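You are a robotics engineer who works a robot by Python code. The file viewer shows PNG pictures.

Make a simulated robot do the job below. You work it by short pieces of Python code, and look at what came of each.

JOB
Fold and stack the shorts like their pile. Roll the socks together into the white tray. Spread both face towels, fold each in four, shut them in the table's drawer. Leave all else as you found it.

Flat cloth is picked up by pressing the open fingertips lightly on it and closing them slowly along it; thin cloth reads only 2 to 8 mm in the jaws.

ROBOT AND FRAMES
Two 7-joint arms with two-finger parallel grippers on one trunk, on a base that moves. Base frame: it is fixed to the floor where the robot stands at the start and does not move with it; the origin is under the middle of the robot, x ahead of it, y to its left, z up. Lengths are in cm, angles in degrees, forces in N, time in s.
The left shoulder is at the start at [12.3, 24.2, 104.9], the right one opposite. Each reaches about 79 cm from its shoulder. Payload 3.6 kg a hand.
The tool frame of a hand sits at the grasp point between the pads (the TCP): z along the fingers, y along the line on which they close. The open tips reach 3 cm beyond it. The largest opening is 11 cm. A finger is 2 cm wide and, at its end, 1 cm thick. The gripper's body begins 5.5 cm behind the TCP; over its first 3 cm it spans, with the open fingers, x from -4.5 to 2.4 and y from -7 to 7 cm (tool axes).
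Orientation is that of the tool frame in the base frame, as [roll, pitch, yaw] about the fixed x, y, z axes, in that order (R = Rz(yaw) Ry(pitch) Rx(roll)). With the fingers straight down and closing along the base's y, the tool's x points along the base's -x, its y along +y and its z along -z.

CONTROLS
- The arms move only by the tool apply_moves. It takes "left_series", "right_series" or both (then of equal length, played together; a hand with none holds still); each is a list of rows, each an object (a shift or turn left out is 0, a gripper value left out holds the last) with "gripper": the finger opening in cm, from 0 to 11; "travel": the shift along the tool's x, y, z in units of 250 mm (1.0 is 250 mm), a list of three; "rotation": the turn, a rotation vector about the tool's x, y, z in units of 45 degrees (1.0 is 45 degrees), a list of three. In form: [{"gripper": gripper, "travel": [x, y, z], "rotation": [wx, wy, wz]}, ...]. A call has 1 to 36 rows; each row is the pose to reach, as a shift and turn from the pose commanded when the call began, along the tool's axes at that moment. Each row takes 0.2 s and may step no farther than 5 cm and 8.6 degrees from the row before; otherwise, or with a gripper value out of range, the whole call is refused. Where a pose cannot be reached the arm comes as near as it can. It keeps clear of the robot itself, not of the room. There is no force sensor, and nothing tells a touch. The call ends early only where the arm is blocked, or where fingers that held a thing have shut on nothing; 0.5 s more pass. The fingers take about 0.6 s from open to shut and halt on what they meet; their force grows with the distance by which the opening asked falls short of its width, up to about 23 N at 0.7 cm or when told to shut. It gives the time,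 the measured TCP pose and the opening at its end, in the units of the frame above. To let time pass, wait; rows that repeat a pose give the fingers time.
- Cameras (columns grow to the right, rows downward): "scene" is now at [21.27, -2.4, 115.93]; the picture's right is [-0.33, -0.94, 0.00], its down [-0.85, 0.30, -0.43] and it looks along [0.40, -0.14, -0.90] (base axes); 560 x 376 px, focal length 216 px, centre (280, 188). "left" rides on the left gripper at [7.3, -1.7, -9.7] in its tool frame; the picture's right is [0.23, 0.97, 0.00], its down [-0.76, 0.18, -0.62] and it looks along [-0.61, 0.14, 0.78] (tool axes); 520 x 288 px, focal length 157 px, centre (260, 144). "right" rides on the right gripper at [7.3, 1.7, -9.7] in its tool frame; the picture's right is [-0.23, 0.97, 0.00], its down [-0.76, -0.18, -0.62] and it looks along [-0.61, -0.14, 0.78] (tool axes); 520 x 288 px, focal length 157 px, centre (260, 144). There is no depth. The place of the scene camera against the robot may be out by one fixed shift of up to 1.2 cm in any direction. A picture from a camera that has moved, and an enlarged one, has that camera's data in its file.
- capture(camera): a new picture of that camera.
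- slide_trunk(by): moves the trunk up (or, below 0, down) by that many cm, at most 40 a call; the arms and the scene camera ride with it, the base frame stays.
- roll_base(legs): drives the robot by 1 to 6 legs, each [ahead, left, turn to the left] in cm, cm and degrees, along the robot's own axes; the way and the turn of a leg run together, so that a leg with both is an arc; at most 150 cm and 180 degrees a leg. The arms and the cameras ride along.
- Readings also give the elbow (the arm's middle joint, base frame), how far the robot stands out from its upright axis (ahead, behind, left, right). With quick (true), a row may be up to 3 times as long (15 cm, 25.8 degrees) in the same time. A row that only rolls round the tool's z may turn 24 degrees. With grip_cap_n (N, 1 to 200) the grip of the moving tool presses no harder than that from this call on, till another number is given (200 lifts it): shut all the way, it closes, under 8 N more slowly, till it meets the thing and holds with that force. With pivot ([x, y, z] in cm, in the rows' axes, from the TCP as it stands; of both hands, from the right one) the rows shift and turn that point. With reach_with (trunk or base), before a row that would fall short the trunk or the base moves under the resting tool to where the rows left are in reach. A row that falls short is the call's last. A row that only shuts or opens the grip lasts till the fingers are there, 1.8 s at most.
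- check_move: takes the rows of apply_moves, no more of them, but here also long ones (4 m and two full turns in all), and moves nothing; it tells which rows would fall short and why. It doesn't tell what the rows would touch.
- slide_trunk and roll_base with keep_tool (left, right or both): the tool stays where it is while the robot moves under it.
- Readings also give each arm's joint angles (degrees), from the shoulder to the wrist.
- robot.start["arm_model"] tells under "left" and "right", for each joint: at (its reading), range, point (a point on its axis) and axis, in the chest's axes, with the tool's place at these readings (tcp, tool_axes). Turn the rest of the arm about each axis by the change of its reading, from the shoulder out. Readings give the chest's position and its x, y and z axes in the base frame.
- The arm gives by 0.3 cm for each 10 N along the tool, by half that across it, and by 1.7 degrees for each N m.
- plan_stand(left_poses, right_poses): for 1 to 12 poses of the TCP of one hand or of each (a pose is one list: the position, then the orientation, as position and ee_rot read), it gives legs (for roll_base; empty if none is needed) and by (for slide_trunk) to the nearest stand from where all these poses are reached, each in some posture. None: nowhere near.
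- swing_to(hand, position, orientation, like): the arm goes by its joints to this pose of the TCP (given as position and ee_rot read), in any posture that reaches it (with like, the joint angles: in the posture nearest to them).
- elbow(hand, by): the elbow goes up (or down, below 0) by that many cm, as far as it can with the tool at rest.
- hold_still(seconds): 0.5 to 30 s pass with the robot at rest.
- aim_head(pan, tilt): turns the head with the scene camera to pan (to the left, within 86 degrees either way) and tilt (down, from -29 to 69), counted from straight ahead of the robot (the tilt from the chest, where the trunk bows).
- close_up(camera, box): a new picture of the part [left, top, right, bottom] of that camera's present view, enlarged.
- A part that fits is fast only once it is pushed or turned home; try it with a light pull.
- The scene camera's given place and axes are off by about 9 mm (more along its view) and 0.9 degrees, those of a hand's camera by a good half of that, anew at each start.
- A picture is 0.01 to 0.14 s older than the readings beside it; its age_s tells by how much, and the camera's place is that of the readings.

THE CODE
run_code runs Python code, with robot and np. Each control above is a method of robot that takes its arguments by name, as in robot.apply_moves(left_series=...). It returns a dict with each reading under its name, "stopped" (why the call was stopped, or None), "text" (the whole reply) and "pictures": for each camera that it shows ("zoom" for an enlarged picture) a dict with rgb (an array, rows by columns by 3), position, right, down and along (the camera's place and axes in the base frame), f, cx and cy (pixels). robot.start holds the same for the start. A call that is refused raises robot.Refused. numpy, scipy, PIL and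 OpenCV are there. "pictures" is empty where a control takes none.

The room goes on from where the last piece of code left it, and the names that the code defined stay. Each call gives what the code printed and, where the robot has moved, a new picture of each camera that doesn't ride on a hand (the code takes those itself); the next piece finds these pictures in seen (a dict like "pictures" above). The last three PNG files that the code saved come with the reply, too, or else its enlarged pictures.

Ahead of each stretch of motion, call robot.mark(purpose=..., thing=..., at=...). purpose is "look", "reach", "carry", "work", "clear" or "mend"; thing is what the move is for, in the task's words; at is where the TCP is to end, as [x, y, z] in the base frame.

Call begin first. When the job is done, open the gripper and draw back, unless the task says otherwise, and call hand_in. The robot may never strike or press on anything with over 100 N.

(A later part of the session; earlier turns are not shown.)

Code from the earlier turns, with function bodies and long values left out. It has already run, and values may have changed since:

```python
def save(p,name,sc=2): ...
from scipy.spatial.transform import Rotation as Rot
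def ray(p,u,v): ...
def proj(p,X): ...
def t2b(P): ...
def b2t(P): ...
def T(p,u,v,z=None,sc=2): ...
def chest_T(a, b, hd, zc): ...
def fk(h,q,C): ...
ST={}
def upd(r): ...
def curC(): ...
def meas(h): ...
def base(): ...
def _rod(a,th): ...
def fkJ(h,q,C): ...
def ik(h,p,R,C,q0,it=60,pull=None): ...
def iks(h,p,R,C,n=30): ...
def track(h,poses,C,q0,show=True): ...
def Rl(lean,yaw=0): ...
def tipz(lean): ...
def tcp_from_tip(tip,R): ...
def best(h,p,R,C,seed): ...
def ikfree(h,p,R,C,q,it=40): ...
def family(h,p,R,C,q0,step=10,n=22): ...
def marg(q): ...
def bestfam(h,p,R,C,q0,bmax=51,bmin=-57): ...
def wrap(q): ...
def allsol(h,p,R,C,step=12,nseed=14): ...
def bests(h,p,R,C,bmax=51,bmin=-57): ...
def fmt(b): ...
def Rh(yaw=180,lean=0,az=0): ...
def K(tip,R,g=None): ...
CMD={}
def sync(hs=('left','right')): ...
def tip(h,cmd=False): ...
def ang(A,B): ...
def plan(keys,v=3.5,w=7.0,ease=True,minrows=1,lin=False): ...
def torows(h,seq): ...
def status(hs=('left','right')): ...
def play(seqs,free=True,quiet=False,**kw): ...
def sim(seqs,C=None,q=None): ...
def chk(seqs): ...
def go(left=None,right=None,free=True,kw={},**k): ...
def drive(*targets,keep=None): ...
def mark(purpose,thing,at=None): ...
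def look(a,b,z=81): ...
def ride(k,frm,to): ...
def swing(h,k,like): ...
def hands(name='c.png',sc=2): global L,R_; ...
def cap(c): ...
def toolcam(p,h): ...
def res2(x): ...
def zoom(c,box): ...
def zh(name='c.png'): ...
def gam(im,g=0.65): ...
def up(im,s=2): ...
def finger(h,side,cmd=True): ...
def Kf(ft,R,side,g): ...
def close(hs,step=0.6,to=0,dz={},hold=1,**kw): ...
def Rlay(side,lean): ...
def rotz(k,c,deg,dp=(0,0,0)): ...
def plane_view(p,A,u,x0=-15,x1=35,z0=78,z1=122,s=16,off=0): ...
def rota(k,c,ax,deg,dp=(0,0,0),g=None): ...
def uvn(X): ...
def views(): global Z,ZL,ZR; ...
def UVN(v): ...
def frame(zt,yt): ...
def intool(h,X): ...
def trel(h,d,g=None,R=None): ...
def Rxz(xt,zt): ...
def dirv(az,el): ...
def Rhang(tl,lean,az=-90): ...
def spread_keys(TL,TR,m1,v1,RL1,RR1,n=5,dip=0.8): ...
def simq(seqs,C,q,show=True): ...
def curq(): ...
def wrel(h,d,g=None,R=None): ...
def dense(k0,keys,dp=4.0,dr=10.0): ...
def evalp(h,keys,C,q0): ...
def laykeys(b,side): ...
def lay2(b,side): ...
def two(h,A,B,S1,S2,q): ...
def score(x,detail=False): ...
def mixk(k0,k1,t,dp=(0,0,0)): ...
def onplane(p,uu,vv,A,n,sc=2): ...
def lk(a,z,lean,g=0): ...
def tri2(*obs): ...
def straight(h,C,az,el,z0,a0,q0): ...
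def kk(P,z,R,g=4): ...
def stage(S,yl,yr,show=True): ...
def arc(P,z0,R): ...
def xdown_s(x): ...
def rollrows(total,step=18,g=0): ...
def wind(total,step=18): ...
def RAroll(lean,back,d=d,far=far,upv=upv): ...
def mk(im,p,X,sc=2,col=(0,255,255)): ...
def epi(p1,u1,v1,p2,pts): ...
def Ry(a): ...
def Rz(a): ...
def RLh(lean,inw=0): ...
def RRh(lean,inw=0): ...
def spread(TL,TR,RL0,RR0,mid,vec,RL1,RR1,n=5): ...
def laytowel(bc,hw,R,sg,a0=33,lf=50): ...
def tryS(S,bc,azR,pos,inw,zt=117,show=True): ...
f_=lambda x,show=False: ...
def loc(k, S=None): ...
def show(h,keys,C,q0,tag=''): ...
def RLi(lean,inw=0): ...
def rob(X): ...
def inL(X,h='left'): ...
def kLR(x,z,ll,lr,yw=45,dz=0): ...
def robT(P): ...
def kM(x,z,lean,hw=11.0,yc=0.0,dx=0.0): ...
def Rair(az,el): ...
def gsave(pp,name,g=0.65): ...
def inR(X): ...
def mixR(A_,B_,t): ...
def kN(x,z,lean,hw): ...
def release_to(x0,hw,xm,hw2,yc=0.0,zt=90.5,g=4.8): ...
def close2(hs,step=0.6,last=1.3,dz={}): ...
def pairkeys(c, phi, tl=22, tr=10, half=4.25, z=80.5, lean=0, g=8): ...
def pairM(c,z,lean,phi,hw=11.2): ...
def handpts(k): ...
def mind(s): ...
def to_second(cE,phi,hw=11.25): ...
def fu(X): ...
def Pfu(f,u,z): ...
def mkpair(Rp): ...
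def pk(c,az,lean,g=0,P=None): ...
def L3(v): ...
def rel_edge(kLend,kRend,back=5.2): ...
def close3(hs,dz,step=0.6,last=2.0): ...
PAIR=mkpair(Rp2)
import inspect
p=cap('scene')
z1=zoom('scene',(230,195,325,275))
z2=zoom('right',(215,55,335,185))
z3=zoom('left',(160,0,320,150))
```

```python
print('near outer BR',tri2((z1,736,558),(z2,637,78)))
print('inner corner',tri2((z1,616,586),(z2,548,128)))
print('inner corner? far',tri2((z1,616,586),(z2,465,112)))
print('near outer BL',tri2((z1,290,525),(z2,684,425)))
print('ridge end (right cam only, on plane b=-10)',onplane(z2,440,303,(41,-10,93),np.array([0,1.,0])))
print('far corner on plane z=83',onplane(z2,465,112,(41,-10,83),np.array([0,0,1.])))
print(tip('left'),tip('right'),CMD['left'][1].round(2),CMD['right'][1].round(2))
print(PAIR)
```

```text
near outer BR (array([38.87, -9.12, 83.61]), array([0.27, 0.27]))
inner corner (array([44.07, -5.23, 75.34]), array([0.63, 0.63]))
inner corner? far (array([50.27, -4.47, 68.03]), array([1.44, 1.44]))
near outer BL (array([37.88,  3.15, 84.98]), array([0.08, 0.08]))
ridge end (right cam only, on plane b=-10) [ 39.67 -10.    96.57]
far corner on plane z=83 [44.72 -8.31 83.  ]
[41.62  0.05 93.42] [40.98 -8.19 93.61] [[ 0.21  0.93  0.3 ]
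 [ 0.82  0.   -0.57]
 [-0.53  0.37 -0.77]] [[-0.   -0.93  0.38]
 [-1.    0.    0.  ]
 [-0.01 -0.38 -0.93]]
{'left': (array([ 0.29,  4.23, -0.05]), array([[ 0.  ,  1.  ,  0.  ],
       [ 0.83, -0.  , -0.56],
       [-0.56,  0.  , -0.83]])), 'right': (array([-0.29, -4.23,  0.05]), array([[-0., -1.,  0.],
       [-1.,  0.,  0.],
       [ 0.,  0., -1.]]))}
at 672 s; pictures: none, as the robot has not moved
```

```python
for z in (80.4,81,82,83,84,86,88):
    X=T(z1,616,586,z); Y=T(z2,548,128,z); F=T(z2,465,112,z)
    print(z,X.round(1),'in right zoom',(proj(z2,t2b(X))*2).round(0),'| Y',Y.round(1),'in scene',(proj(z1,t2b(Y))*2).round(0),'| F',F.round(1),(proj(z1,t2b(F))*2).round(0))
```

```text
80.4 [39.8 -5.9 80.4] in right zoom [636. 138.] | Y [42.9 -6.5 80.4] in scene [643. 504.] | F [45.9 -7.4 80.4] [677. 429.]
81 [39.4 -5.9 81. ] in right zoom [646. 143.] | Y [42.7 -6.8 81. ] in scene [650. 497.] | F [45.6 -7.6 81. ] [683. 423.]
82 [38.7 -6.  82. ] in right zoom [664. 152.] | Y [42.3 -7.1 82. ] in scene [663. 485.] | F [45.2 -8.  82. ] [694. 414.]
83 [37.9 -6.  83. ] in right zoom [683. 163.] | Y [42.  -7.5 83. ] in scene [675. 473.] | F [44.7 -8.3 83. ] [705. 404.]
84 [37.2 -6.  84. ] in right zoom [705. 174.] | Y [41.7 -7.9 84. ] in scene [688. 460.] | F [44.3 -8.6 84. ] [717. 394.]
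86 [35.7 -6.1 86. ] in right zoom [755. 200.] | Y [41.  -8.6 86. ] in scene [715. 434.] | F [43.4 -9.3 86. ] [741. 373.]
88 [34.3 -6.2 88. ] in right zoom [817. 233.] | Y [40.4 -9.3 88. ] in scene [743. 406.] | F [ 42.5 -10.   88. ] [766. 351.]
at 672 s; pictures: none, as the robot has not moved
```

```python
def Rx(d): return Rot.from_euler('x',d,degrees=True).as_matrix()
TL0=tip('left',True);TR0=tip('right',True);RL0=CMD['left'][1].copy();RR0=CMD['right'][1].copy()
def tiltk(th,TL,dl=0):
    R_=Rx(th)@Ry(dl)
    return K(np.array(TL,float),R_@RL0,0),K(np.array(TL,float)+R_@(TR0-TL0),R_@RR0,0)
for TLe in ((41.6,0,101),(41.6,3,101),(40,6,101)):
  for th in (45,55,65):
    ks=[tiltk(th*t,TL0+(np.array(TLe)-TL0)*min(1,t*1.5)) for t in (1/3,2/3,1)]
    s=plan(dict(left=[k[0] for k in ks],right=[k[1] for k in ks]),v=2.5,w=6)
    print(TLe,th); sim(s)
    for h,i in (('left',0),('right',1)): show(h,[ks[-1][i]],curC(),ST[h+'_joint angles'])
```

```text
87.  110. -125.   -3.] err0.0 elb [ 19.  25. 113.]
   left 8 [ 41.   3. 104.] [  98.   16.  -75.   84.  113. -133.    2.] err0.0 elb [ 20.  23. 115.]
   left 10 [ 41.   2. 104.] [ 101.   12.  -80.   81.  116. -137.    5.] err0.0 elb [ 20.  21. 116.]
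   left max elbow b 29 min 21, minz 101 maxerr 0.0 minmarg 27
   right 0 [40. -8. 97.] [ 117.   11. -114.   88.  106.  -75.   16.] err0.0 elb [ 23. -35. 123.]
   right 1 [40. -8. 97.] [ 116.   13. -112.   90.  103.  -72.   15.] err0.0 elb [ 23. -36. 122.]
   right 3 [40. -7. 97.] [ 113.   19. -109.   94.   97.  -62.   15.] err0.0 elb [ 23. -39. 121.]
   right 5 [40. -6. 98.] [ 109.   24. -105.   97.   91.  -52.   15.] err0.0 elb [ 22. -41. 119.]
   right 6 [40. -5. 98.] [ 107.   26. -103.   98.   87.  -47.   15.] err0.0 elb [ 22. -42. 118.]
   right 8 [40. -5. 97.] [ 100.   29. -100.   98.   77.  -35.   15.] err0.0 elb [ 22. -44. 114.]
   right 10 [40. -4. 96.] [ 93.  30. -97.  98.  70. -27.  15.] err0.0 elb [ 21. -45. 111.]
   right max elbow b -35 min -45, minz 111 maxerr 0.0 minmarg 33
    left 0 err0.0 marg26 elb [ 20.  21. 116.] b[21,28] [ 100.   12.  -79.   81.  116. -138.    5.]
    right 0 err0.0 marg35 elb [ 21. -45. 111.] b[-45,-36] [ 94.  30. -98.  98.  70. -27.  15.]
(41.6, 3, 101) 65
   left 0 [41.  2. 96.] [ 67.  27. -48.  92.  97. -92. -25.] err0.0 elb [ 14.  29. 101.]
   left 2 [41.  2. 98.] [  75.   26.  -53.   92.   99. -102.  -17.] err0.0 elb [ 16.  28. 104.]
   left 4 [ 41.   2. 100.] [  83.   24.  -60.   90.  103. -113.  -10.] err0.0 elb [ 17.  27. 108.]
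   left 6 [ 41.   3. 103.] [  92.   20.  -67.   87.  109. -124.   -3.] err0.0 elb [ 19.  25. 112.]
   left 8 [ 41.   3. 104.] [  98.   16.  -74.   84.  113. -132.    2.] err0.0 elb [ 20.  23. 114.]
   left 10 [ 41.   2. 104.] [ 102.   11.  -82.   80.  117. -139.    6.] err0.0 elb [ 20.  20. 116.]
   left 12 [ 41.   2. 104.] [ 104.    7.  -87.   77.  119. -143.    8.] err0.0 elb [ 20.  18. 117.]
   left max elbow b 29 min 18, minz 101 maxerr 0.0 minmarg 21
   right 0 [40. -8. 96.] [ 117.   11. -114.   88.  106.  -75.   16.] err0.0 elb [ 23. -35. 123.]
   right 2 [40. -8. 97.] [ 114.   16. -111.   92.  100.  -67.   15.] err0.0 elb [ 23. -38. 122.]
   right 4 [40. -7. 97.] [ 111.   22. -107.   96.   93.  -57.   15.] err0.0 elb [ 23. -41. 120.]
   right 6 [40. -6. 97.] [ 106.   26. -104.   98.   86.  -47.   15.] err0.0 elb [ 22. -43. 117.]
   right 8 [40. -5. 97.] [ 100.   29. -100.   98.   78.  -36.   15.] err0.0 elb [ 22. -44. 115.]
   right 10 [40. -4. 96.] [ 92.  30. -96.  98.  68. -24.  15.] err0.0 elb [ 21. -45. 110.]
   right 12 [40. -3. 95.] [ 85.  30. -93.  96.  62. -16.  14.] err0.0 elb [ 21. -45. 108.]
   right max elbow b -35 min -45, minz 108 maxerr 0.0 minmarg 33
    left 0 err0.0 marg20 elb [ 20.  18. 117.] b[18,28] [ 103.    7.  -86.   77.  119. -144.    9.]
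    right 0 err0.0 marg35 elb [ 21. -45. 108.] b[-45,-36] [ 86.  30. -94.  96.  61. -16.  15.]
(40, 6, 101) 45
   left 0 [41.  2. 96.] [ 67.  28. -47.  93.  97. -92. -25.] err0.0 elb [ 14.  29. 101.]
   left 1 [40.  3. 98.] [ 71.  28. -50.  94.  99. -96. -22.] err0.0 elb [ 14.  29. 103.]
   left 3 [ 40.   4. 101.] [  79.   29.  -55.   95.  104. -108.  -14.] err0.0 elb [ 16.  30. 106.]
   left 4 [ 39.   5. 102.] [  84.   30.  -58.   95.  108. -114.  -10.] err0.0 elb [ 16.  30. 109.]
   left 6 [ 39.   6. 104.] [  91.   28.  -64.   94.  112. -123.   -4.] err0.0 elb [ 17.  29. 112.]
   left 7 [ 39.   6. 104.] [  94.   26.  -68.   93.  113. -127.   -1.] err0.0 elb [ 18.  28. 113.]
   left 9 [ 39.   6. 104.] [  97.   23.  -73.   92.  115. -131.    2.] err0.0 elb [ 18.  27. 114.]
   left max elbow b 30 min 27, minz 101 maxerr 0.0 minmarg 33
   right 0 [40. -8. 97.] [ 117.   10. -114.   88.  106.  -76.   16.] err0.0 elb [ 23. -34. 123.]
   right 1 [39. -7. 97.] [ 116.   12. -112.   90.  104.  -73.   16.] err0.0 elb [ 23. -35. 123.]
   right 3 [39. -5. 98.] [ 115.   16. -109.   93.   99.  -65.   18.] err0.0 elb [ 23. -37. 122.]
   right 4 [39. -4. 99.] [ 114.   17. -107.   94.   96.  -61.   19.] err0.0 elb [ 23. -38. 121.]
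   right 6 [38. -2. 99.] [ 110.   20. -104.   97.   88.  -51.   21.] err0.0 elb [ 23. -39. 119.]
   right 7 [38. -2. 99.] [ 107.   22. -103.   98.   82.  -46.   22.] err0.0 elb [ 23. -40. 118.]
   right 9 [38. -2. 97.] [ 101.   24. -101.   99.   74.  -40.   24.] err0.0 elb [ 23. -42. 115.]
   right max elbow b -34 min -42, minz 115 maxerr 0.0 minmarg 33
    left 0 err0.0 marg32 elb [ 18.  26. 114.] b[26,29] [  96.   23.  -73.   92.  115. -132.    3.]
    right 0 err0.0 marg35 elb [ 23. -42. 115.] b[-42,-36] [ 102.   24. -101.   99.   74.  -39.   24.]
(40, 6, 101) 55
   left 0 [41.  2. 96.] [ 67.  28. -48.  93.  97. -92. -25.] err0.0 elb [ 14.  29. 101.]
   left 1 [40.  3. 97.] [ 71.  28. -50.  93.  98. -97. -21.] err0.0 elb [ 14.  29. 103.]
   left 3 [ 40.   4. 100.] [  79.   28.  -56.   94.  103. -109.  -13.] err0.0 elb [ 16.  29. 106.]
   left 5 [ 39.   6. 103.] [  89.   28.  -63.   94.  110. -121.   -5.] err0.0 elb [ 17.  29. 111.]
   left 6 [ 39.   6. 104.] [  93.   27.  -67.   94.  113. -126.   -2.] err0.0 elb [ 17.  28. 112.]
   left 8 [ 39.   6. 104.] [  98.   23.  -75.   91.  116. -134.    4.] err0.0 elb [ 19.  26. 115.]
   left 10 [ 39.   5. 104.] [ 101.   19.  -81.   89.  118. -138.    7.] err0.0 elb [ 19.  24. 116.]
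   left max elbow b 29 min 24, minz 101 maxerr 0.0 minmarg 26
   right 0 [40. -8. 97.] [ 117.   10. -114.   88.  106.  -76.   16.] err0.0 elb [ 23. -35. 123.]
   right 1 [40. -7. 97.] [ 116.   13. -112.   90.  103.  -72.   16.] err0.0 elb [ 23. -36. 122.]
   right 3 [39. -6. 97.] [ 113.   17. -109.   94.   97.  -62.   18.] err0.0 elb [ 23. -38. 121.]
   right 5 [38. -3. 98.] [ 110.   20. -105.   97.   89.  -53.   21.] err0.0 elb [ 23. -39. 119.]
   right 6 [38. -2. 98.] [ 108.   21. -104.   98.   84.  -48.   22.] err0.0 elb [ 23. -40. 118.]
   right 8 [38. -1. 97.] [ 100.   24. -100.   99.   71.  -37.   25.] err0.0 elb [ 23. -42. 114.]
   right 10 [38. -1. 96.] [ 93.  26. -97.  99.  62. -30.  26.] err0.0 elb [ 22. -43. 111.]
   right max elbow b -35 min -43, minz 111 maxerr 0.0 minmarg 33
    left 0 err0.0 marg25 elb [ 19.  24. 116.] b[24,29] [ 101.   19.  -80.   89.  118. -139.    7.]
    right 0 err0.0 marg35 elb [ 22. -43. 111.] b[-43,-36] [ 93.  26. -97.  99.  62. -30.  26.]
(40, 6, 101) 65
   left 0 [41.  2. 96.] [ 67.  28. -48.  92.  97. -92. -25.] err0.0 elb [ 14.  29. 101.]
   left 2 [40.  3. 98.] [  75.   28.  -53.   94.   99. -102.  -17.] err0.0 elb [ 15.  29. 104.]
   left 4 [ 40.   4. 100.] [  83.   27.  -59.   94.  104. -113.  -10.] err0.0 elb [ 17.  29. 108.]
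   left 6 [ 39.   5. 103.] [  91.   26.  -66.   93.  111. -124.   -2.] err0.0 elb [ 18.  28. 112.]
   left 8 [ 39.   6. 104.] [  97.   23.  -74.   91.  115. -133.    3.] err0.0 elb [ 19.  26. 114.]
   left 10 [ 39.   5. 104.] [ 102.   18.  -83.   88.  119. -140.    8.] err0.0 elb [ 19.  24. 117.]
   left 12 [ 39.   5. 104.] [ 105.   14.  -88.   86.  122. -143.   11.] err0.0 elb [ 20.  22. 118.]
   left max elbow b 29 min 22, minz 101 maxerr 0.0 minmarg 21
   right 0 [40. -8. 96.] [ 117.   10. -114.   88.  106.  -75.   16.] err0.0 elb [ 23. -35. 123.]
   right 2 [39. -7. 97.] [ 115.   15. -111.   92.  100.  -67.   17.] err0.0 elb [ 23. -37. 122.]
   right 4 [39. -5. 97.] [ 111.   19. -108.   96.   92.  -57.   18.] err0.0 elb [ 23. -39. 120.]
   right 6 [38. -3. 97.] [ 107.   22. -104.   98.   83.  -48.   21.] err0.0 elb [ 23. -41. 118.]
   right 8 [38. -2. 97.] [ 101.   24. -101.   99.   72.  -38.   24.] err0.0 elb [ 23. -42. 115.]
   right 10 [38. -1. 96.] [ 91.  26. -95.  98.  59. -28.  26.] err0.0 elb [ 22. -43. 110.]
   right 12 [38. -0. 95.] [ 83.  26. -91.  97.  51. -21.  26.] err0.0 elb [ 21. -43. 106.]
   right max elbow b -35 min -43, minz 106 maxerr 0.0 minmarg 33
    left 0 err0.0 marg20 elb [ 20.  22. 117.] b[22,29] [ 104.   14.  -88.   86.  122. -144.   12.]
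    right 0 err0.0 marg35 elb [ 21. -43. 106.] b[-43,-36] [ 83.  26. -91.  97.  51. -21.  26.]
at 672 s; pictures: none, as the robot has not moved
```

```python
import io,contextlib
_sim0=sim
def sim(seqs,C=None,q=None):
    buf=io.StringIO()
    with contextlib.redirect_stdout(buf): _sim0(seqs,C,q)
    print('\n'.join(l for l in buf.getvalue().splitlines() if 'max elbow' in l))
TLe=np.array((41,3,101.5)); th=58
ks=[tiltk(th*t,TL0+(TLe-TL0)*min(1,t*1.6)) for t in (1/3,2/3,1)]
s=plan(dict(left=[k[0] for k in ks],right=[k[1] for k in ks]),v=2.5,w=6)
sim(s); chk(s)
mark('mend','yellow face towel',TLe)
play(s,free=False)
z1=zoom('scene',(215,170,335,275)); gsave(z1,'z1.png',0.55)
z2=zoom('right',(170,20,370,200)); gsave(z2,'z2.png',0.6)
z3=zoom('left',(150,0,350,180)); gsave(z3,'z3.png',0.6)
```

```text
left max elbow b 29 min 20, minz 101 maxerr 0.0 minmarg 25
   right max elbow b -35 min -45, minz 110 maxerr 0.0 minmarg 33
every row is in reach
rows 12 t 674.5
  left tip [ 40.96   3.08 101.45] d [-0.05  0.07 -0.06] dR0.4 w 0.99 elb [ 20.  20. 117.] q [104, 12, -84, 82, 118, -138, 7]
  right tip [40.37 -1.49 94.73] d [0.02 0.04 0.13] dR0.3 w 0.82 elb [ 21. -45. 111.] q [92, 31, -96, 99, 67, -25, 17]
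at 675 s; pictures: scene, z1.png, z2.png, z3.png
```

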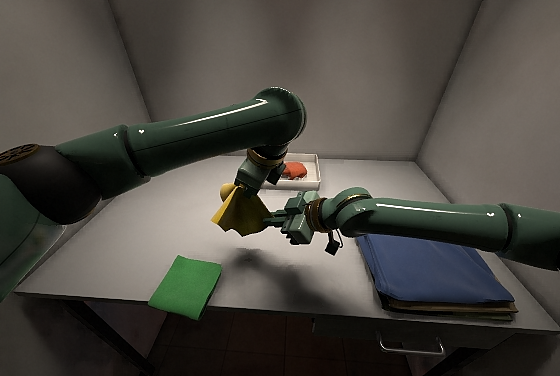

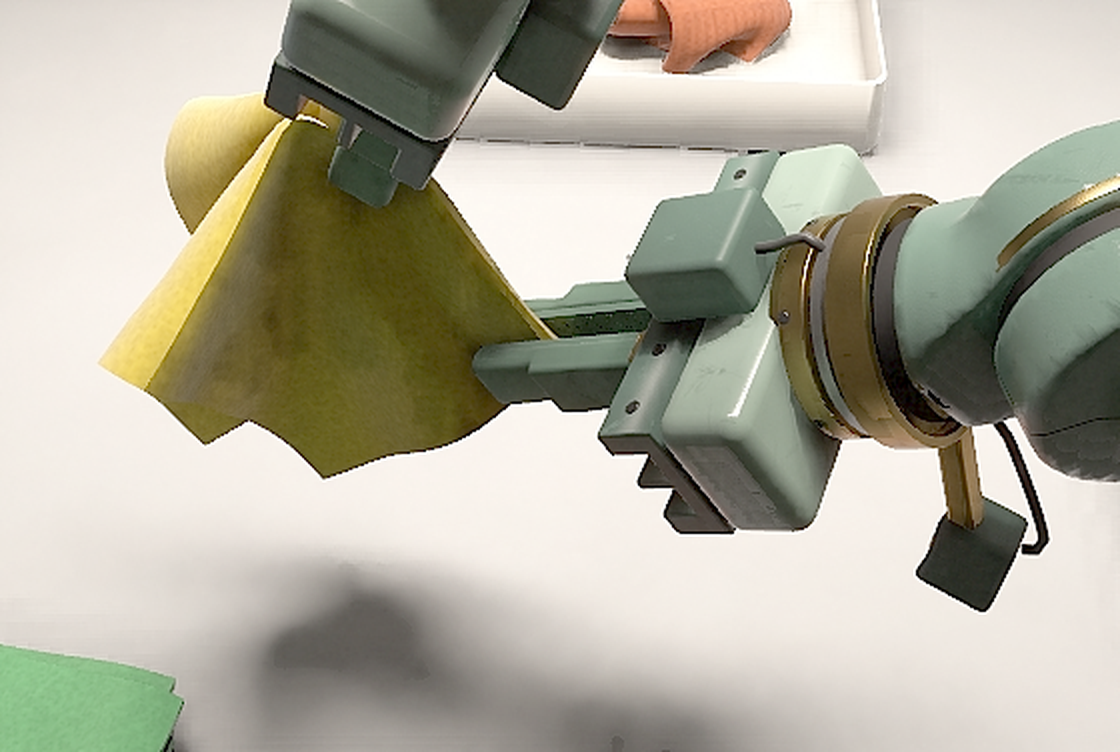

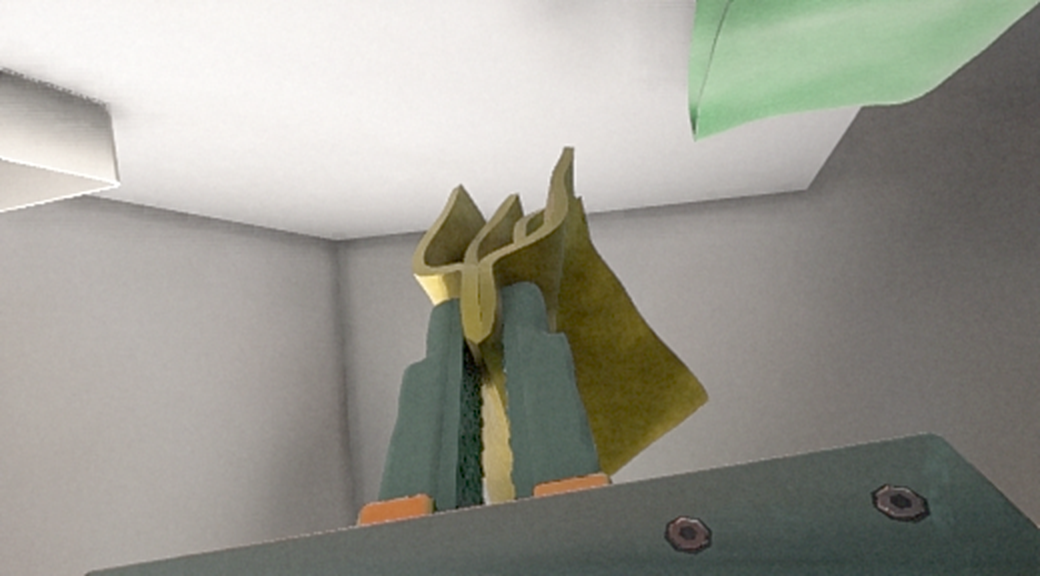

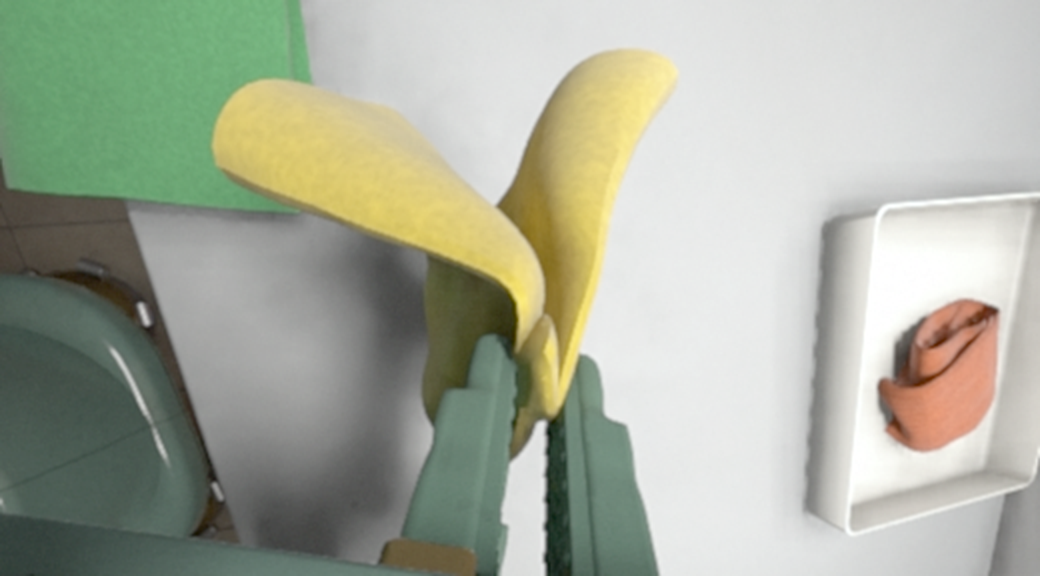

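```python
A=tri2((z1,325,477),(z2,570,148)); B=tri2((z1,207,443),(z2,581,197)); Cc=tri2((z1,100,362),(z2,708,397),(z3,215,150))
print('outer near',A,inR(A[0]));print('inner near',B,inR(B[0]));print('crease near',Cc,inR(Cc[0]))
print('left tip in R',inR(tip('left')))
z4=zoom('right',(235,65,305,135)); gsave(z4,'z4.png',0.6)
for nm,uv in (('ridge end',(480,342)),('inner far edge start',(467,258)),('inner near edge',(515,240)),('outer far bend',(418,268)),('inner far corner',(517,195)),('outer far corner',(460,187))):
    o,d=ray(z2,uv[0]/2,uv[1]/2); X=b2t(o+d); o=b2t(o); oo=inL(o,'right'); dd=inL(X,'right')-oo
    print(nm,[ (oo+dd*(x-oo[0])/dd[0]).round(1).tolist() for x in (2,1,0,-1,-2,-3)])
```

```text
outer near (array([39.78,  4.91, 88.31]), array([0.12, 0.12])) [ 2.07  3.85 10.97]
inner near (array([40.44,  9.35, 89.08]), array([0.17, 0.17])) [-0.94  4.49 14.33]
crease near (array([34.64,  9.55, 98.4 ]), array([0.19, 0.21, 0.24])) [-8.94  8.1   7.74]
left tip in R [-8.12 -0.42  3.53]
ridge end [[2.0, 0.2, -1.1], [1.0, -0.0, 0.5], [0.0, -0.3, 2.1], [-1.0, -0.5, 3.8], [-2.0, -0.7, 5.4], [-3.0, -1.0, 7.0]]
inner far edge start [[2.0, -0.1, 3.1], [1.0, -0.4, 5.5], [0.0, -0.7, 8.0], [-1.0, -1.0, 10.4], [-2.0, -1.3, 12.8], [-3.0, -1.6, 15.2]]
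inner near edge [[2.0, 1.2, 3.5], [1.0, 1.2, 6.0], [0.0, 1.1, 8.6], [-1.0, 1.1, 11.1], [-2.0, 1.0, 13.6], [-3.0, 1.0, 16.1]]
outer far bend [[2.0, -1.4, 3.2], [1.0, -2.0, 5.6], [0.0, -2.6, 8.1], [-1.0, -3.1, 10.5], [-2.0, -3.7, 13.0], [-3.0, -4.3, 15.4]]
inner far corner [[2.0, 1.5, 7.1], [1.0, 1.5, 10.3], [0.0, 1.5, 13.5], [-1.0, 1.5, 16.8], [-2.0, 1.5, 20.0], [-3.0, 1.5, 23.2]]
outer far corner [[2.0, -0.5, 9.6], [1.0, -0.8, 13.3], [0.0, -1.2, 17.0], [-1.0, -1.6, 20.7], [-2.0, -2.0, 24.3], [-3.0, -2.3, 28.0]]
at 676 s; pictures: z4.png
```

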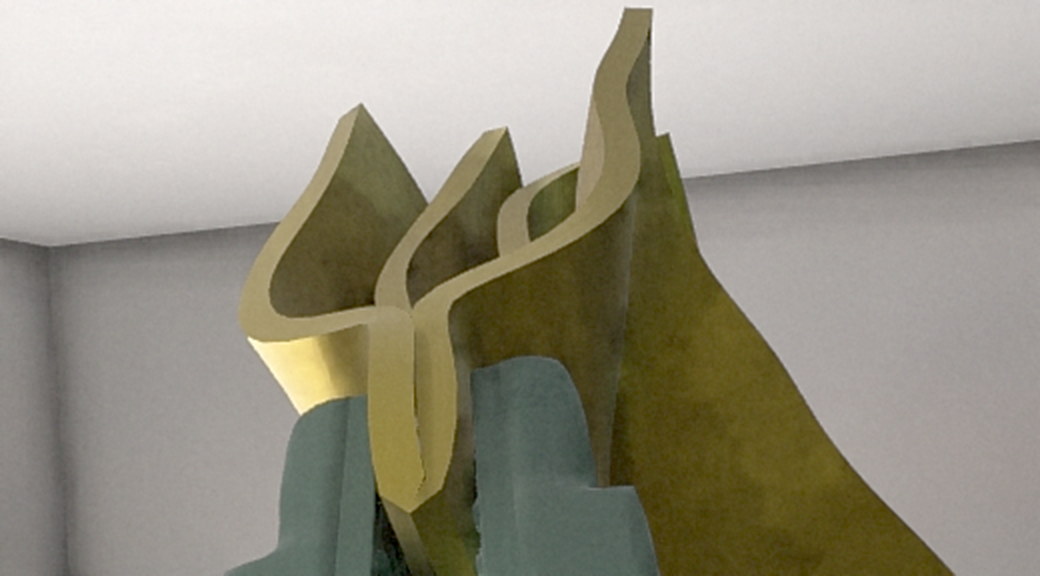

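```python
mark('mend','yellow face towel',tip('right'))
s=dict(right=[trel('right',(0,0,0),2.0),trel('right',(-0.2,0,0.3),3.4),trel('right',(-0.4,0,0.6),4.6),trel('right',(-0.4,0,0.6),4.6)])
play(s,free=False)
z1=zoom('scene',(215,170,335,275)); gsave(z1,'z1.png',0.55)
z2=zoom('right',(170,20,370,200)); gsave(z2,'z2.png',0.6)
z3=zoom('left',(150,0,350,180)); gsave(z3,'z3.png',0.6)
```

```text
rows 4 t 681.3
  right tip [40.61 -0.87 94.6 ] d [ 0.04 -0.02 -0.05] dR0.3 w 4.59 elb [ 21. -45. 110.] q [91, 30, -96, 98, 67, -25, 16]
at 681 s; pictures: scene, z1.png, z2.png, z3.png
```

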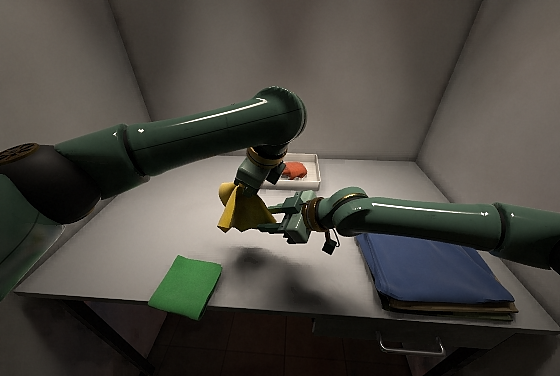

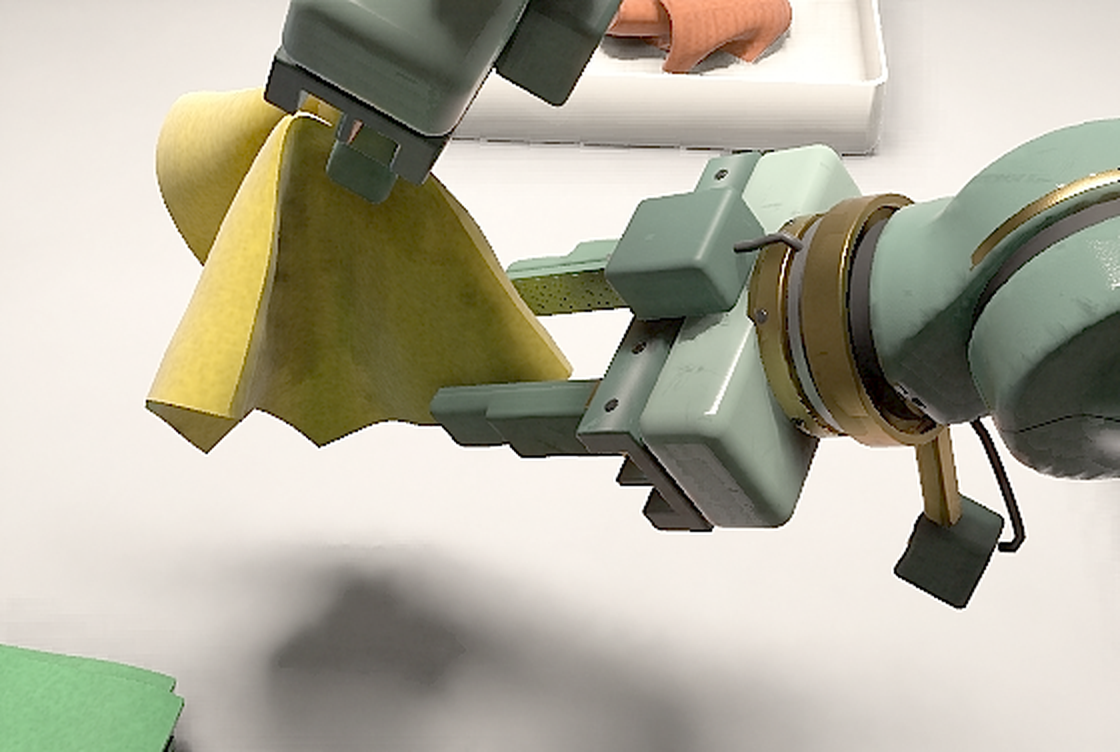

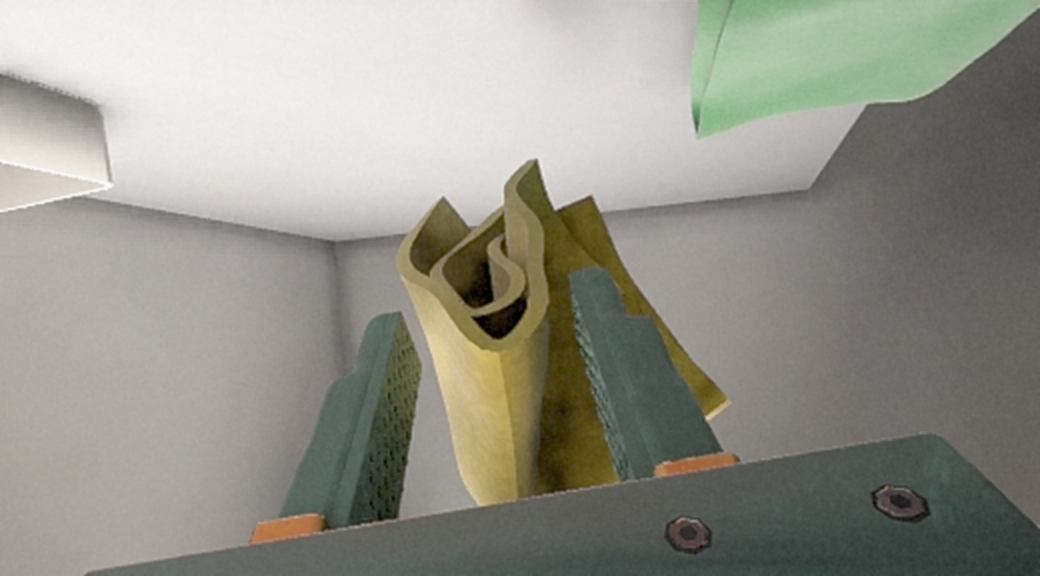

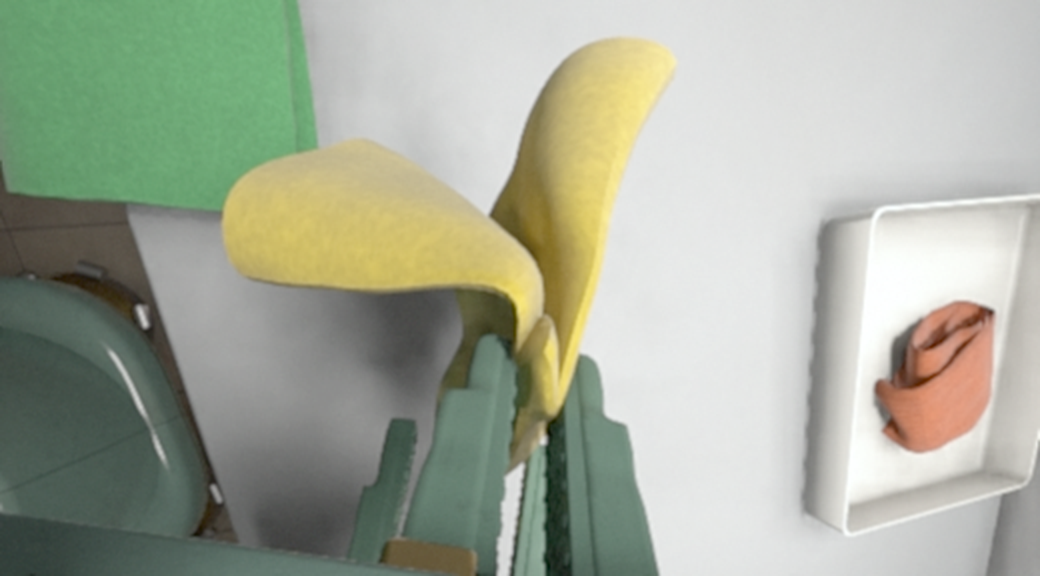

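```python
A=tri2((z1,571,373),(z2,500,347)); print('outer ridge end',A,inR(A[0]))
A=tri2((z1,320,445),(z2,534,160)); print('outer near',A,inR(A[0]))
A=tri2((z1,207,452),(z2,591,197)); print('inner near',A,inR(A[0]))
for nm,uv in (('ridge end',(500,347)),('inner ridge',(480,313)),('inner far bulge',(434,272)),('inner near bulge',(522,280)),('outer far bend',(399,262)),('outer near',(546,300))):
    o,d=ray(z2,uv[0]/2,uv[1]/2); X=b2t(o+d); o=b2t(o); oo=inL(o,'right'); dd=inL(X,'right')-oo
    print(nm,[ (oo+dd*(x-oo[0])/dd[0]).round(1).tolist() for x in (3,2,1,0,-1)])
z4=zoom('right',(228,65,308,145)); gsave(z4,'z4.png',0.6)
```

```text
outer ridge end (array([38.85, -4.23, 95.01]), array([0.02, 0.02])) [ 1.43  0.48 -0.51]
outer near (array([41.33,  5.41, 88.39]), array([0.21, 0.21])) [ 1.97  2.54 11.26]
inner near (array([40.03,  9.21, 89.14]), array([0.21, 0.21])) [-0.67  4.82 13.39]
ridge end [[3.0, 0.8, -2.9], [2.0, 0.6, -1.4], [1.0, 0.4, 0.2], [0.0, 0.3, 1.7], [-1.0, 0.1, 3.3]]
inner ridge [[3.0, 0.4, -1.8], [2.0, 0.2, 0.1], [1.0, -0.0, 1.9], [0.0, -0.3, 3.8], [-1.0, -0.5, 5.6]]
inner far bulge [[3.0, -0.5, 0.4], [2.0, -1.0, 2.7], [1.0, -1.5, 5.1], [-0.0, -1.9, 7.5], [-1.0, -2.4, 9.8]]
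inner near bulge [[3.0, 1.2, -0.9], [2.0, 1.2, 1.2], [1.0, 1.2, 3.2], [0.0, 1.1, 5.3], [-1.0, 1.1, 7.3]]
outer far bend [[3.0, -1.4, 1.4], [2.0, -2.1, 4.0], [1.0, -2.8, 6.6], [0.0, -3.5, 9.2], [-1.0, -4.2, 11.8]]
outer near [[3.0, 1.6, -1.8], [2.0, 1.6, 0.0], [1.0, 1.7, 1.8], [0.0, 1.7, 3.7], [-1.0, 1.7, 5.5]]
at 681 s; pictures: z4.png
```

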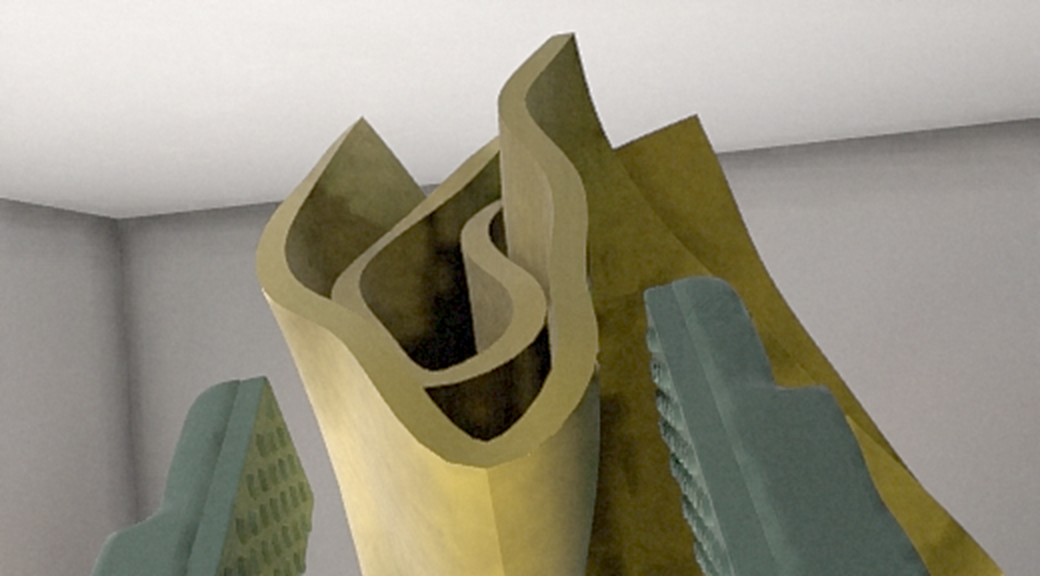

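```python
z2old=z2; z4old=z4
k1=trel('right',(-0.4,-0.2,1.2),5.8); k2=trel('right',(-0.9,-0.1,3.2),5.8)
s=plan(dict(right=[k1,k2]),v=1.2,w=6)
sl=dict(left=[(CMD['left'][0],CMD['left'][1],0)]*len(s['right']),right=s['right'])
print('mind',mind(sl), mind(dict(left=sl['left'][:1],right=[(CMD['right'][0],CMD['right'][1],4.6)])))
```

```text
mind 3.825878569184831 4.6776237914762175
at 681 s; pictures: none, as the robot has not moved
```

```python
from scipy.spatial import cKDTree
def boxpts(x0,x1,y0,y1,z0,z1,st=0.5):
    g=np.stack(np.meshgrid(np.arange(x0,x1+.01,st),np.arange(y0,y1+.01,st),np.arange(z0,z1+.01,st),indexing='ij'),-1).reshape(-1,3);return g
BODY=np.vstack([boxpts(-4.5,2.5,-7,7,-12,-5.5)])
def dense(k):
    g=k[2] if k[2] else 1.0
    P=np.vstack([BODY,boxpts(-1,1,g/2,g/2+1.5,-5.5,3),boxpts(-1,1,-g/2-1.5,-g/2,-5.5,3)])
    return k[0]+P@k[1].T
def gap(kl,kr): return cKDTree(dense(kl)).query(dense(kr))[0].min()
kl=(CMD['left'][0],CMD['left'][1],1.0)
print(gap(kl,(CMD['right'][0],CMD['right'][1],4.6)),gap(kl,k1),gap(kl,k2))
```

```text
4.47211220089669 4.0668098496354474 3.5652745424082255
at 681 s; pictures: none, as the robot has not moved
```

```python
mark('mend','yellow face towel',k2[0])
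play(s,free=False)
z1=zoom('scene',(215,170,335,275)); gsave(z1,'z1.png',0.55)
z2=zoom('right',(170,40,370,220)); gsave(z2,'z2.png',0.6)
```

```text
rows 5 t 682.6
  right tip [41.89  2.03 93.78] d [ 0.02 -0.08 -0.1 ] dR0.4 w 5.71 elb [ 22. -41. 110.] q [91, 24, -96, 91, 68, -24, 15]
at 683 s; pictures: scene, z1.png, z2.png
```

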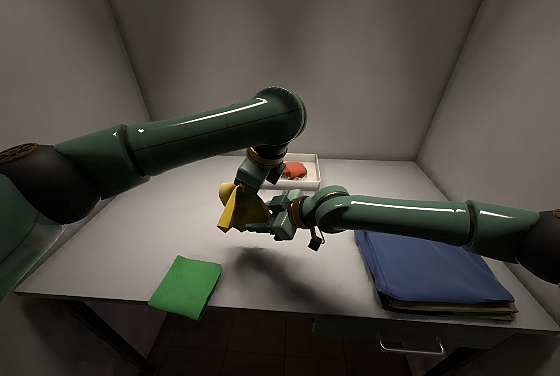

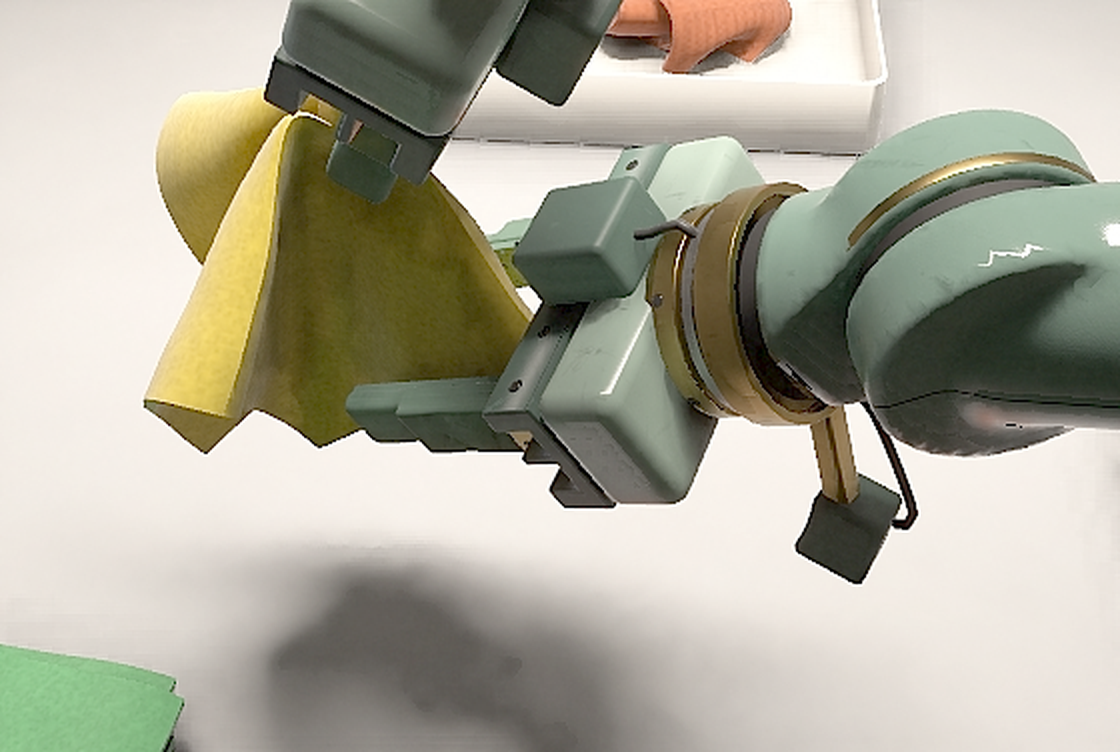

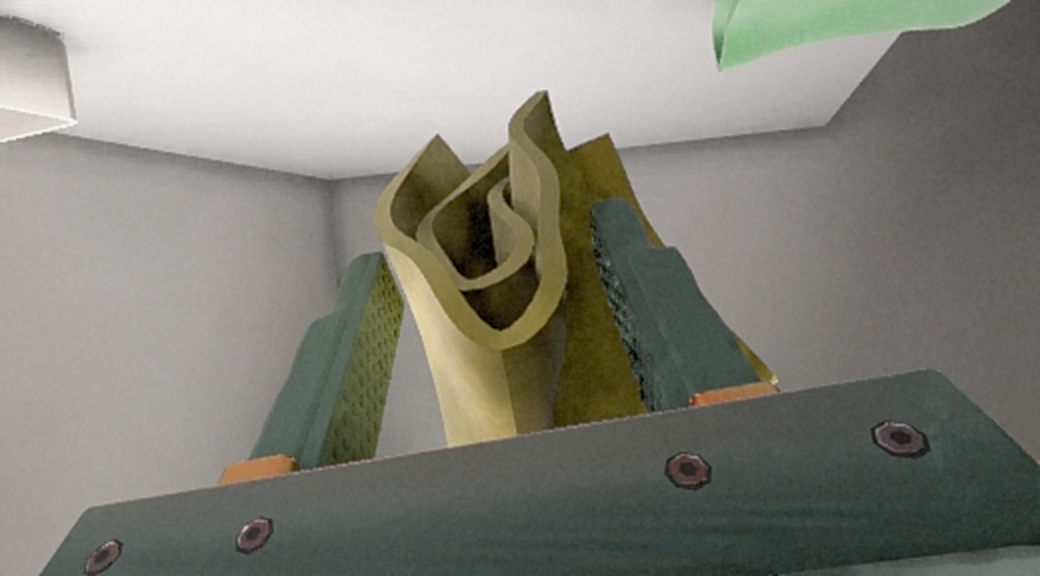

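```python
for nm,a_,b_ in (('outer ridge',(500,347),(503,345)),('inner ridge',(478,312),(471,287)),('inner far bulge',(433,272),(419,230)),('inner near bulge',(524,280),(532,240)),('inner near S',(489,248),(489,198)),('outer far bend',(398,262),(376,215)),('outer near corner',(534,160),(545,92)),('outer far corner',(443,197),(437,135)),('inner near corner',(591,197),(608,135))):
    A=tri2((z2old,)+a_,(z2,)+b_); print(nm,inR(A[0]),A[1])
```

```text
outer ridge [ 1.89  0.55 -3.09] [0. 0.]
inner ridge [ 1.62 -0.05 -0.75] [0.03 0.03]
inner far bulge [ 1.6  -1.51  2.49] [0. 0.]
inner near bulge [0.85 1.29 2.05] [0.01 0.01]
inner near S [0.85 0.22 5.23] [0.01 0.01]
outer far bend [ 1.84 -2.74  3.48] [0.03 0.03]
outer near corner [4.1  2.22 2.54] [0. 0.]
outer far corner [-0.51 -2.65 17.8 ] [0.01 0.01]
inner near corner [0.73 4.49 8.34] [0.03 0.03]
at 683 s; pictures: none, as the robot has not moved
```

```python
s=dict(right=[trel('right',(-0.2,-0.1,0.15),g) for g in (4.8,3.9,3.0,2.2,0,0)])
play(s,free=False)
z1=zoom('scene',(215,170,335,275)); gsave(z1,'z1.png',0.55)
z2=zoom('right',(170,40,370,220)); gsave(z2,'z2.png',0.6)
```

```text
rows 6 t 685.0
  right tip [42.01  2.28 93.87] d [-0.01 -0.03 -0.13] dR0.3 w 1.12 elb [ 22. -41. 110.] q [91, 23, -96, 90, 68, -24, 15]
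at 685 s; pictures: scene, z1.png, z2.png
```

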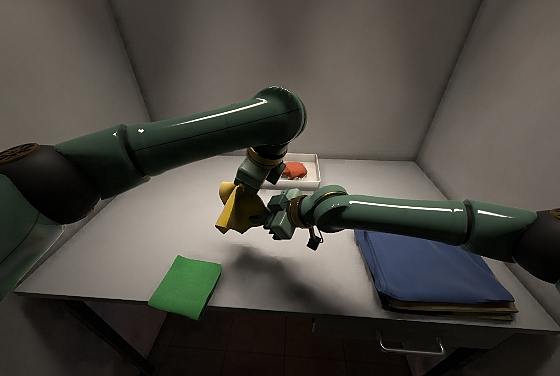

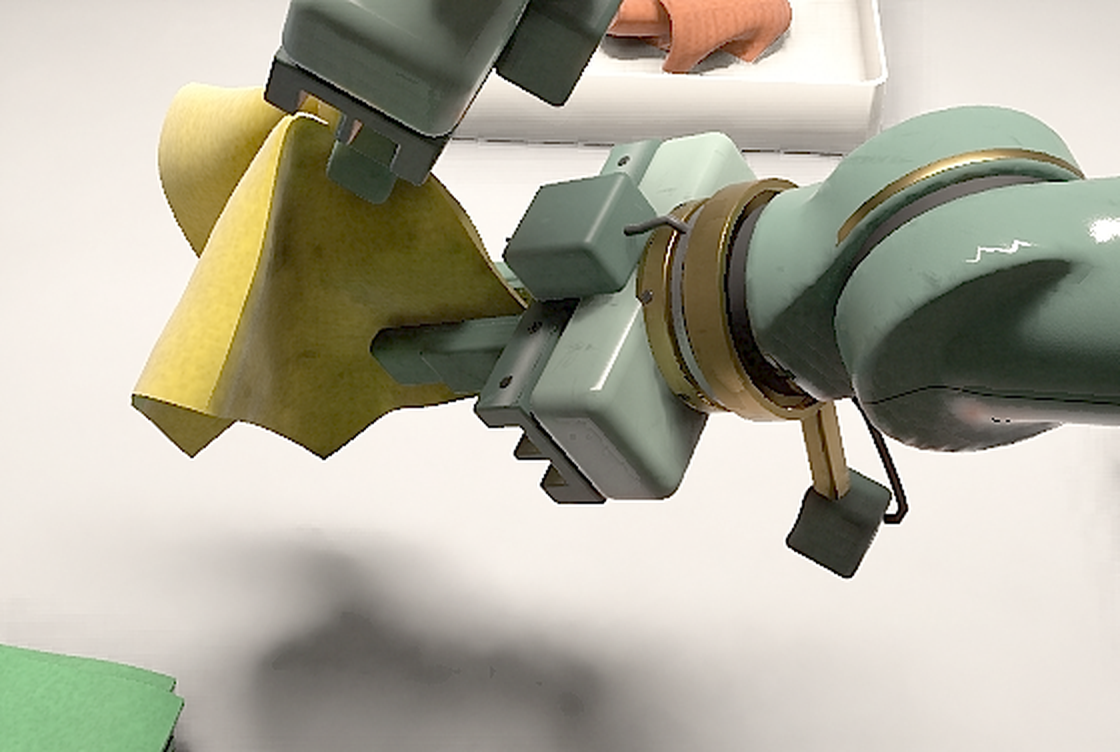

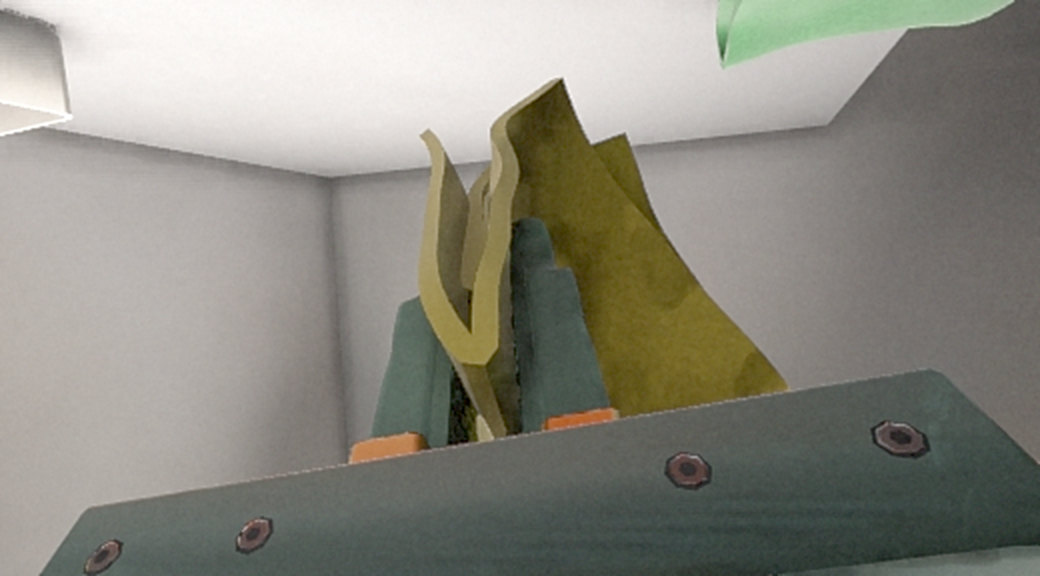

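```python
A=tri2((z1,325,458),(z2,561,79)); print('outer near',A,inR(A[0]))
B=tri2((z1,192,457),(z2,625,134)); print('inner near',B,inR(B[0]))
Cc=tri2((z1,133,398),(z2,790,390)); print('crease',Cc,inR(Cc[0]))
print('offset',np.linalg.norm(A[0]-B[0]))
for nm,uv in (('ridge end',(480,362)),('inner ridge',(467,289))):
    o,d=ray(z2,uv[0]/2,uv[1]/2); X=b2t(o+d); o=b2t(o); oo=inL(o,'right'); dd=inL(X,'right')-oo
    print(nm,[ (oo+dd*(x-oo[0])/dd[0]).round(1).tolist() for x in (2.5,2,1.5,1,0)])
z4=zoom('right',(228,60,308,160)); gsave(z4,'z4.png',0.55)
z3=zoom('left',(150,0,350,180)); gsave(z3,'z3.png',0.6)
```

```text
outer near (array([40.71,  5.11, 88.34]), array([0.18, 0.18])) [3.2  3.2  7.44]
inner near (array([39.57,  9.64, 89.23]), array([0.13, 0.13])) [ 0.06  5.53 10.15]
crease (array([33.68,  8.23, 98.32]), array([0.07, 0.07])) [-6.93  8.74  2.39]
offset 4.758340874478348
ridge end [[2.5, 0.3, -4.1], [2.0, 0.2, -3.5], [1.5, 0.0, -3.0], [1.0, -0.1, -2.4], [0.0, -0.3, -1.3]]
inner ridge [[2.5, 0.1, -2.2], [2.0, -0.1, -1.4], [1.5, -0.2, -0.6], [1.0, -0.4, 0.2], [0.0, -0.7, 1.7]]
at 685 s; pictures: z4.png, z3.png
```

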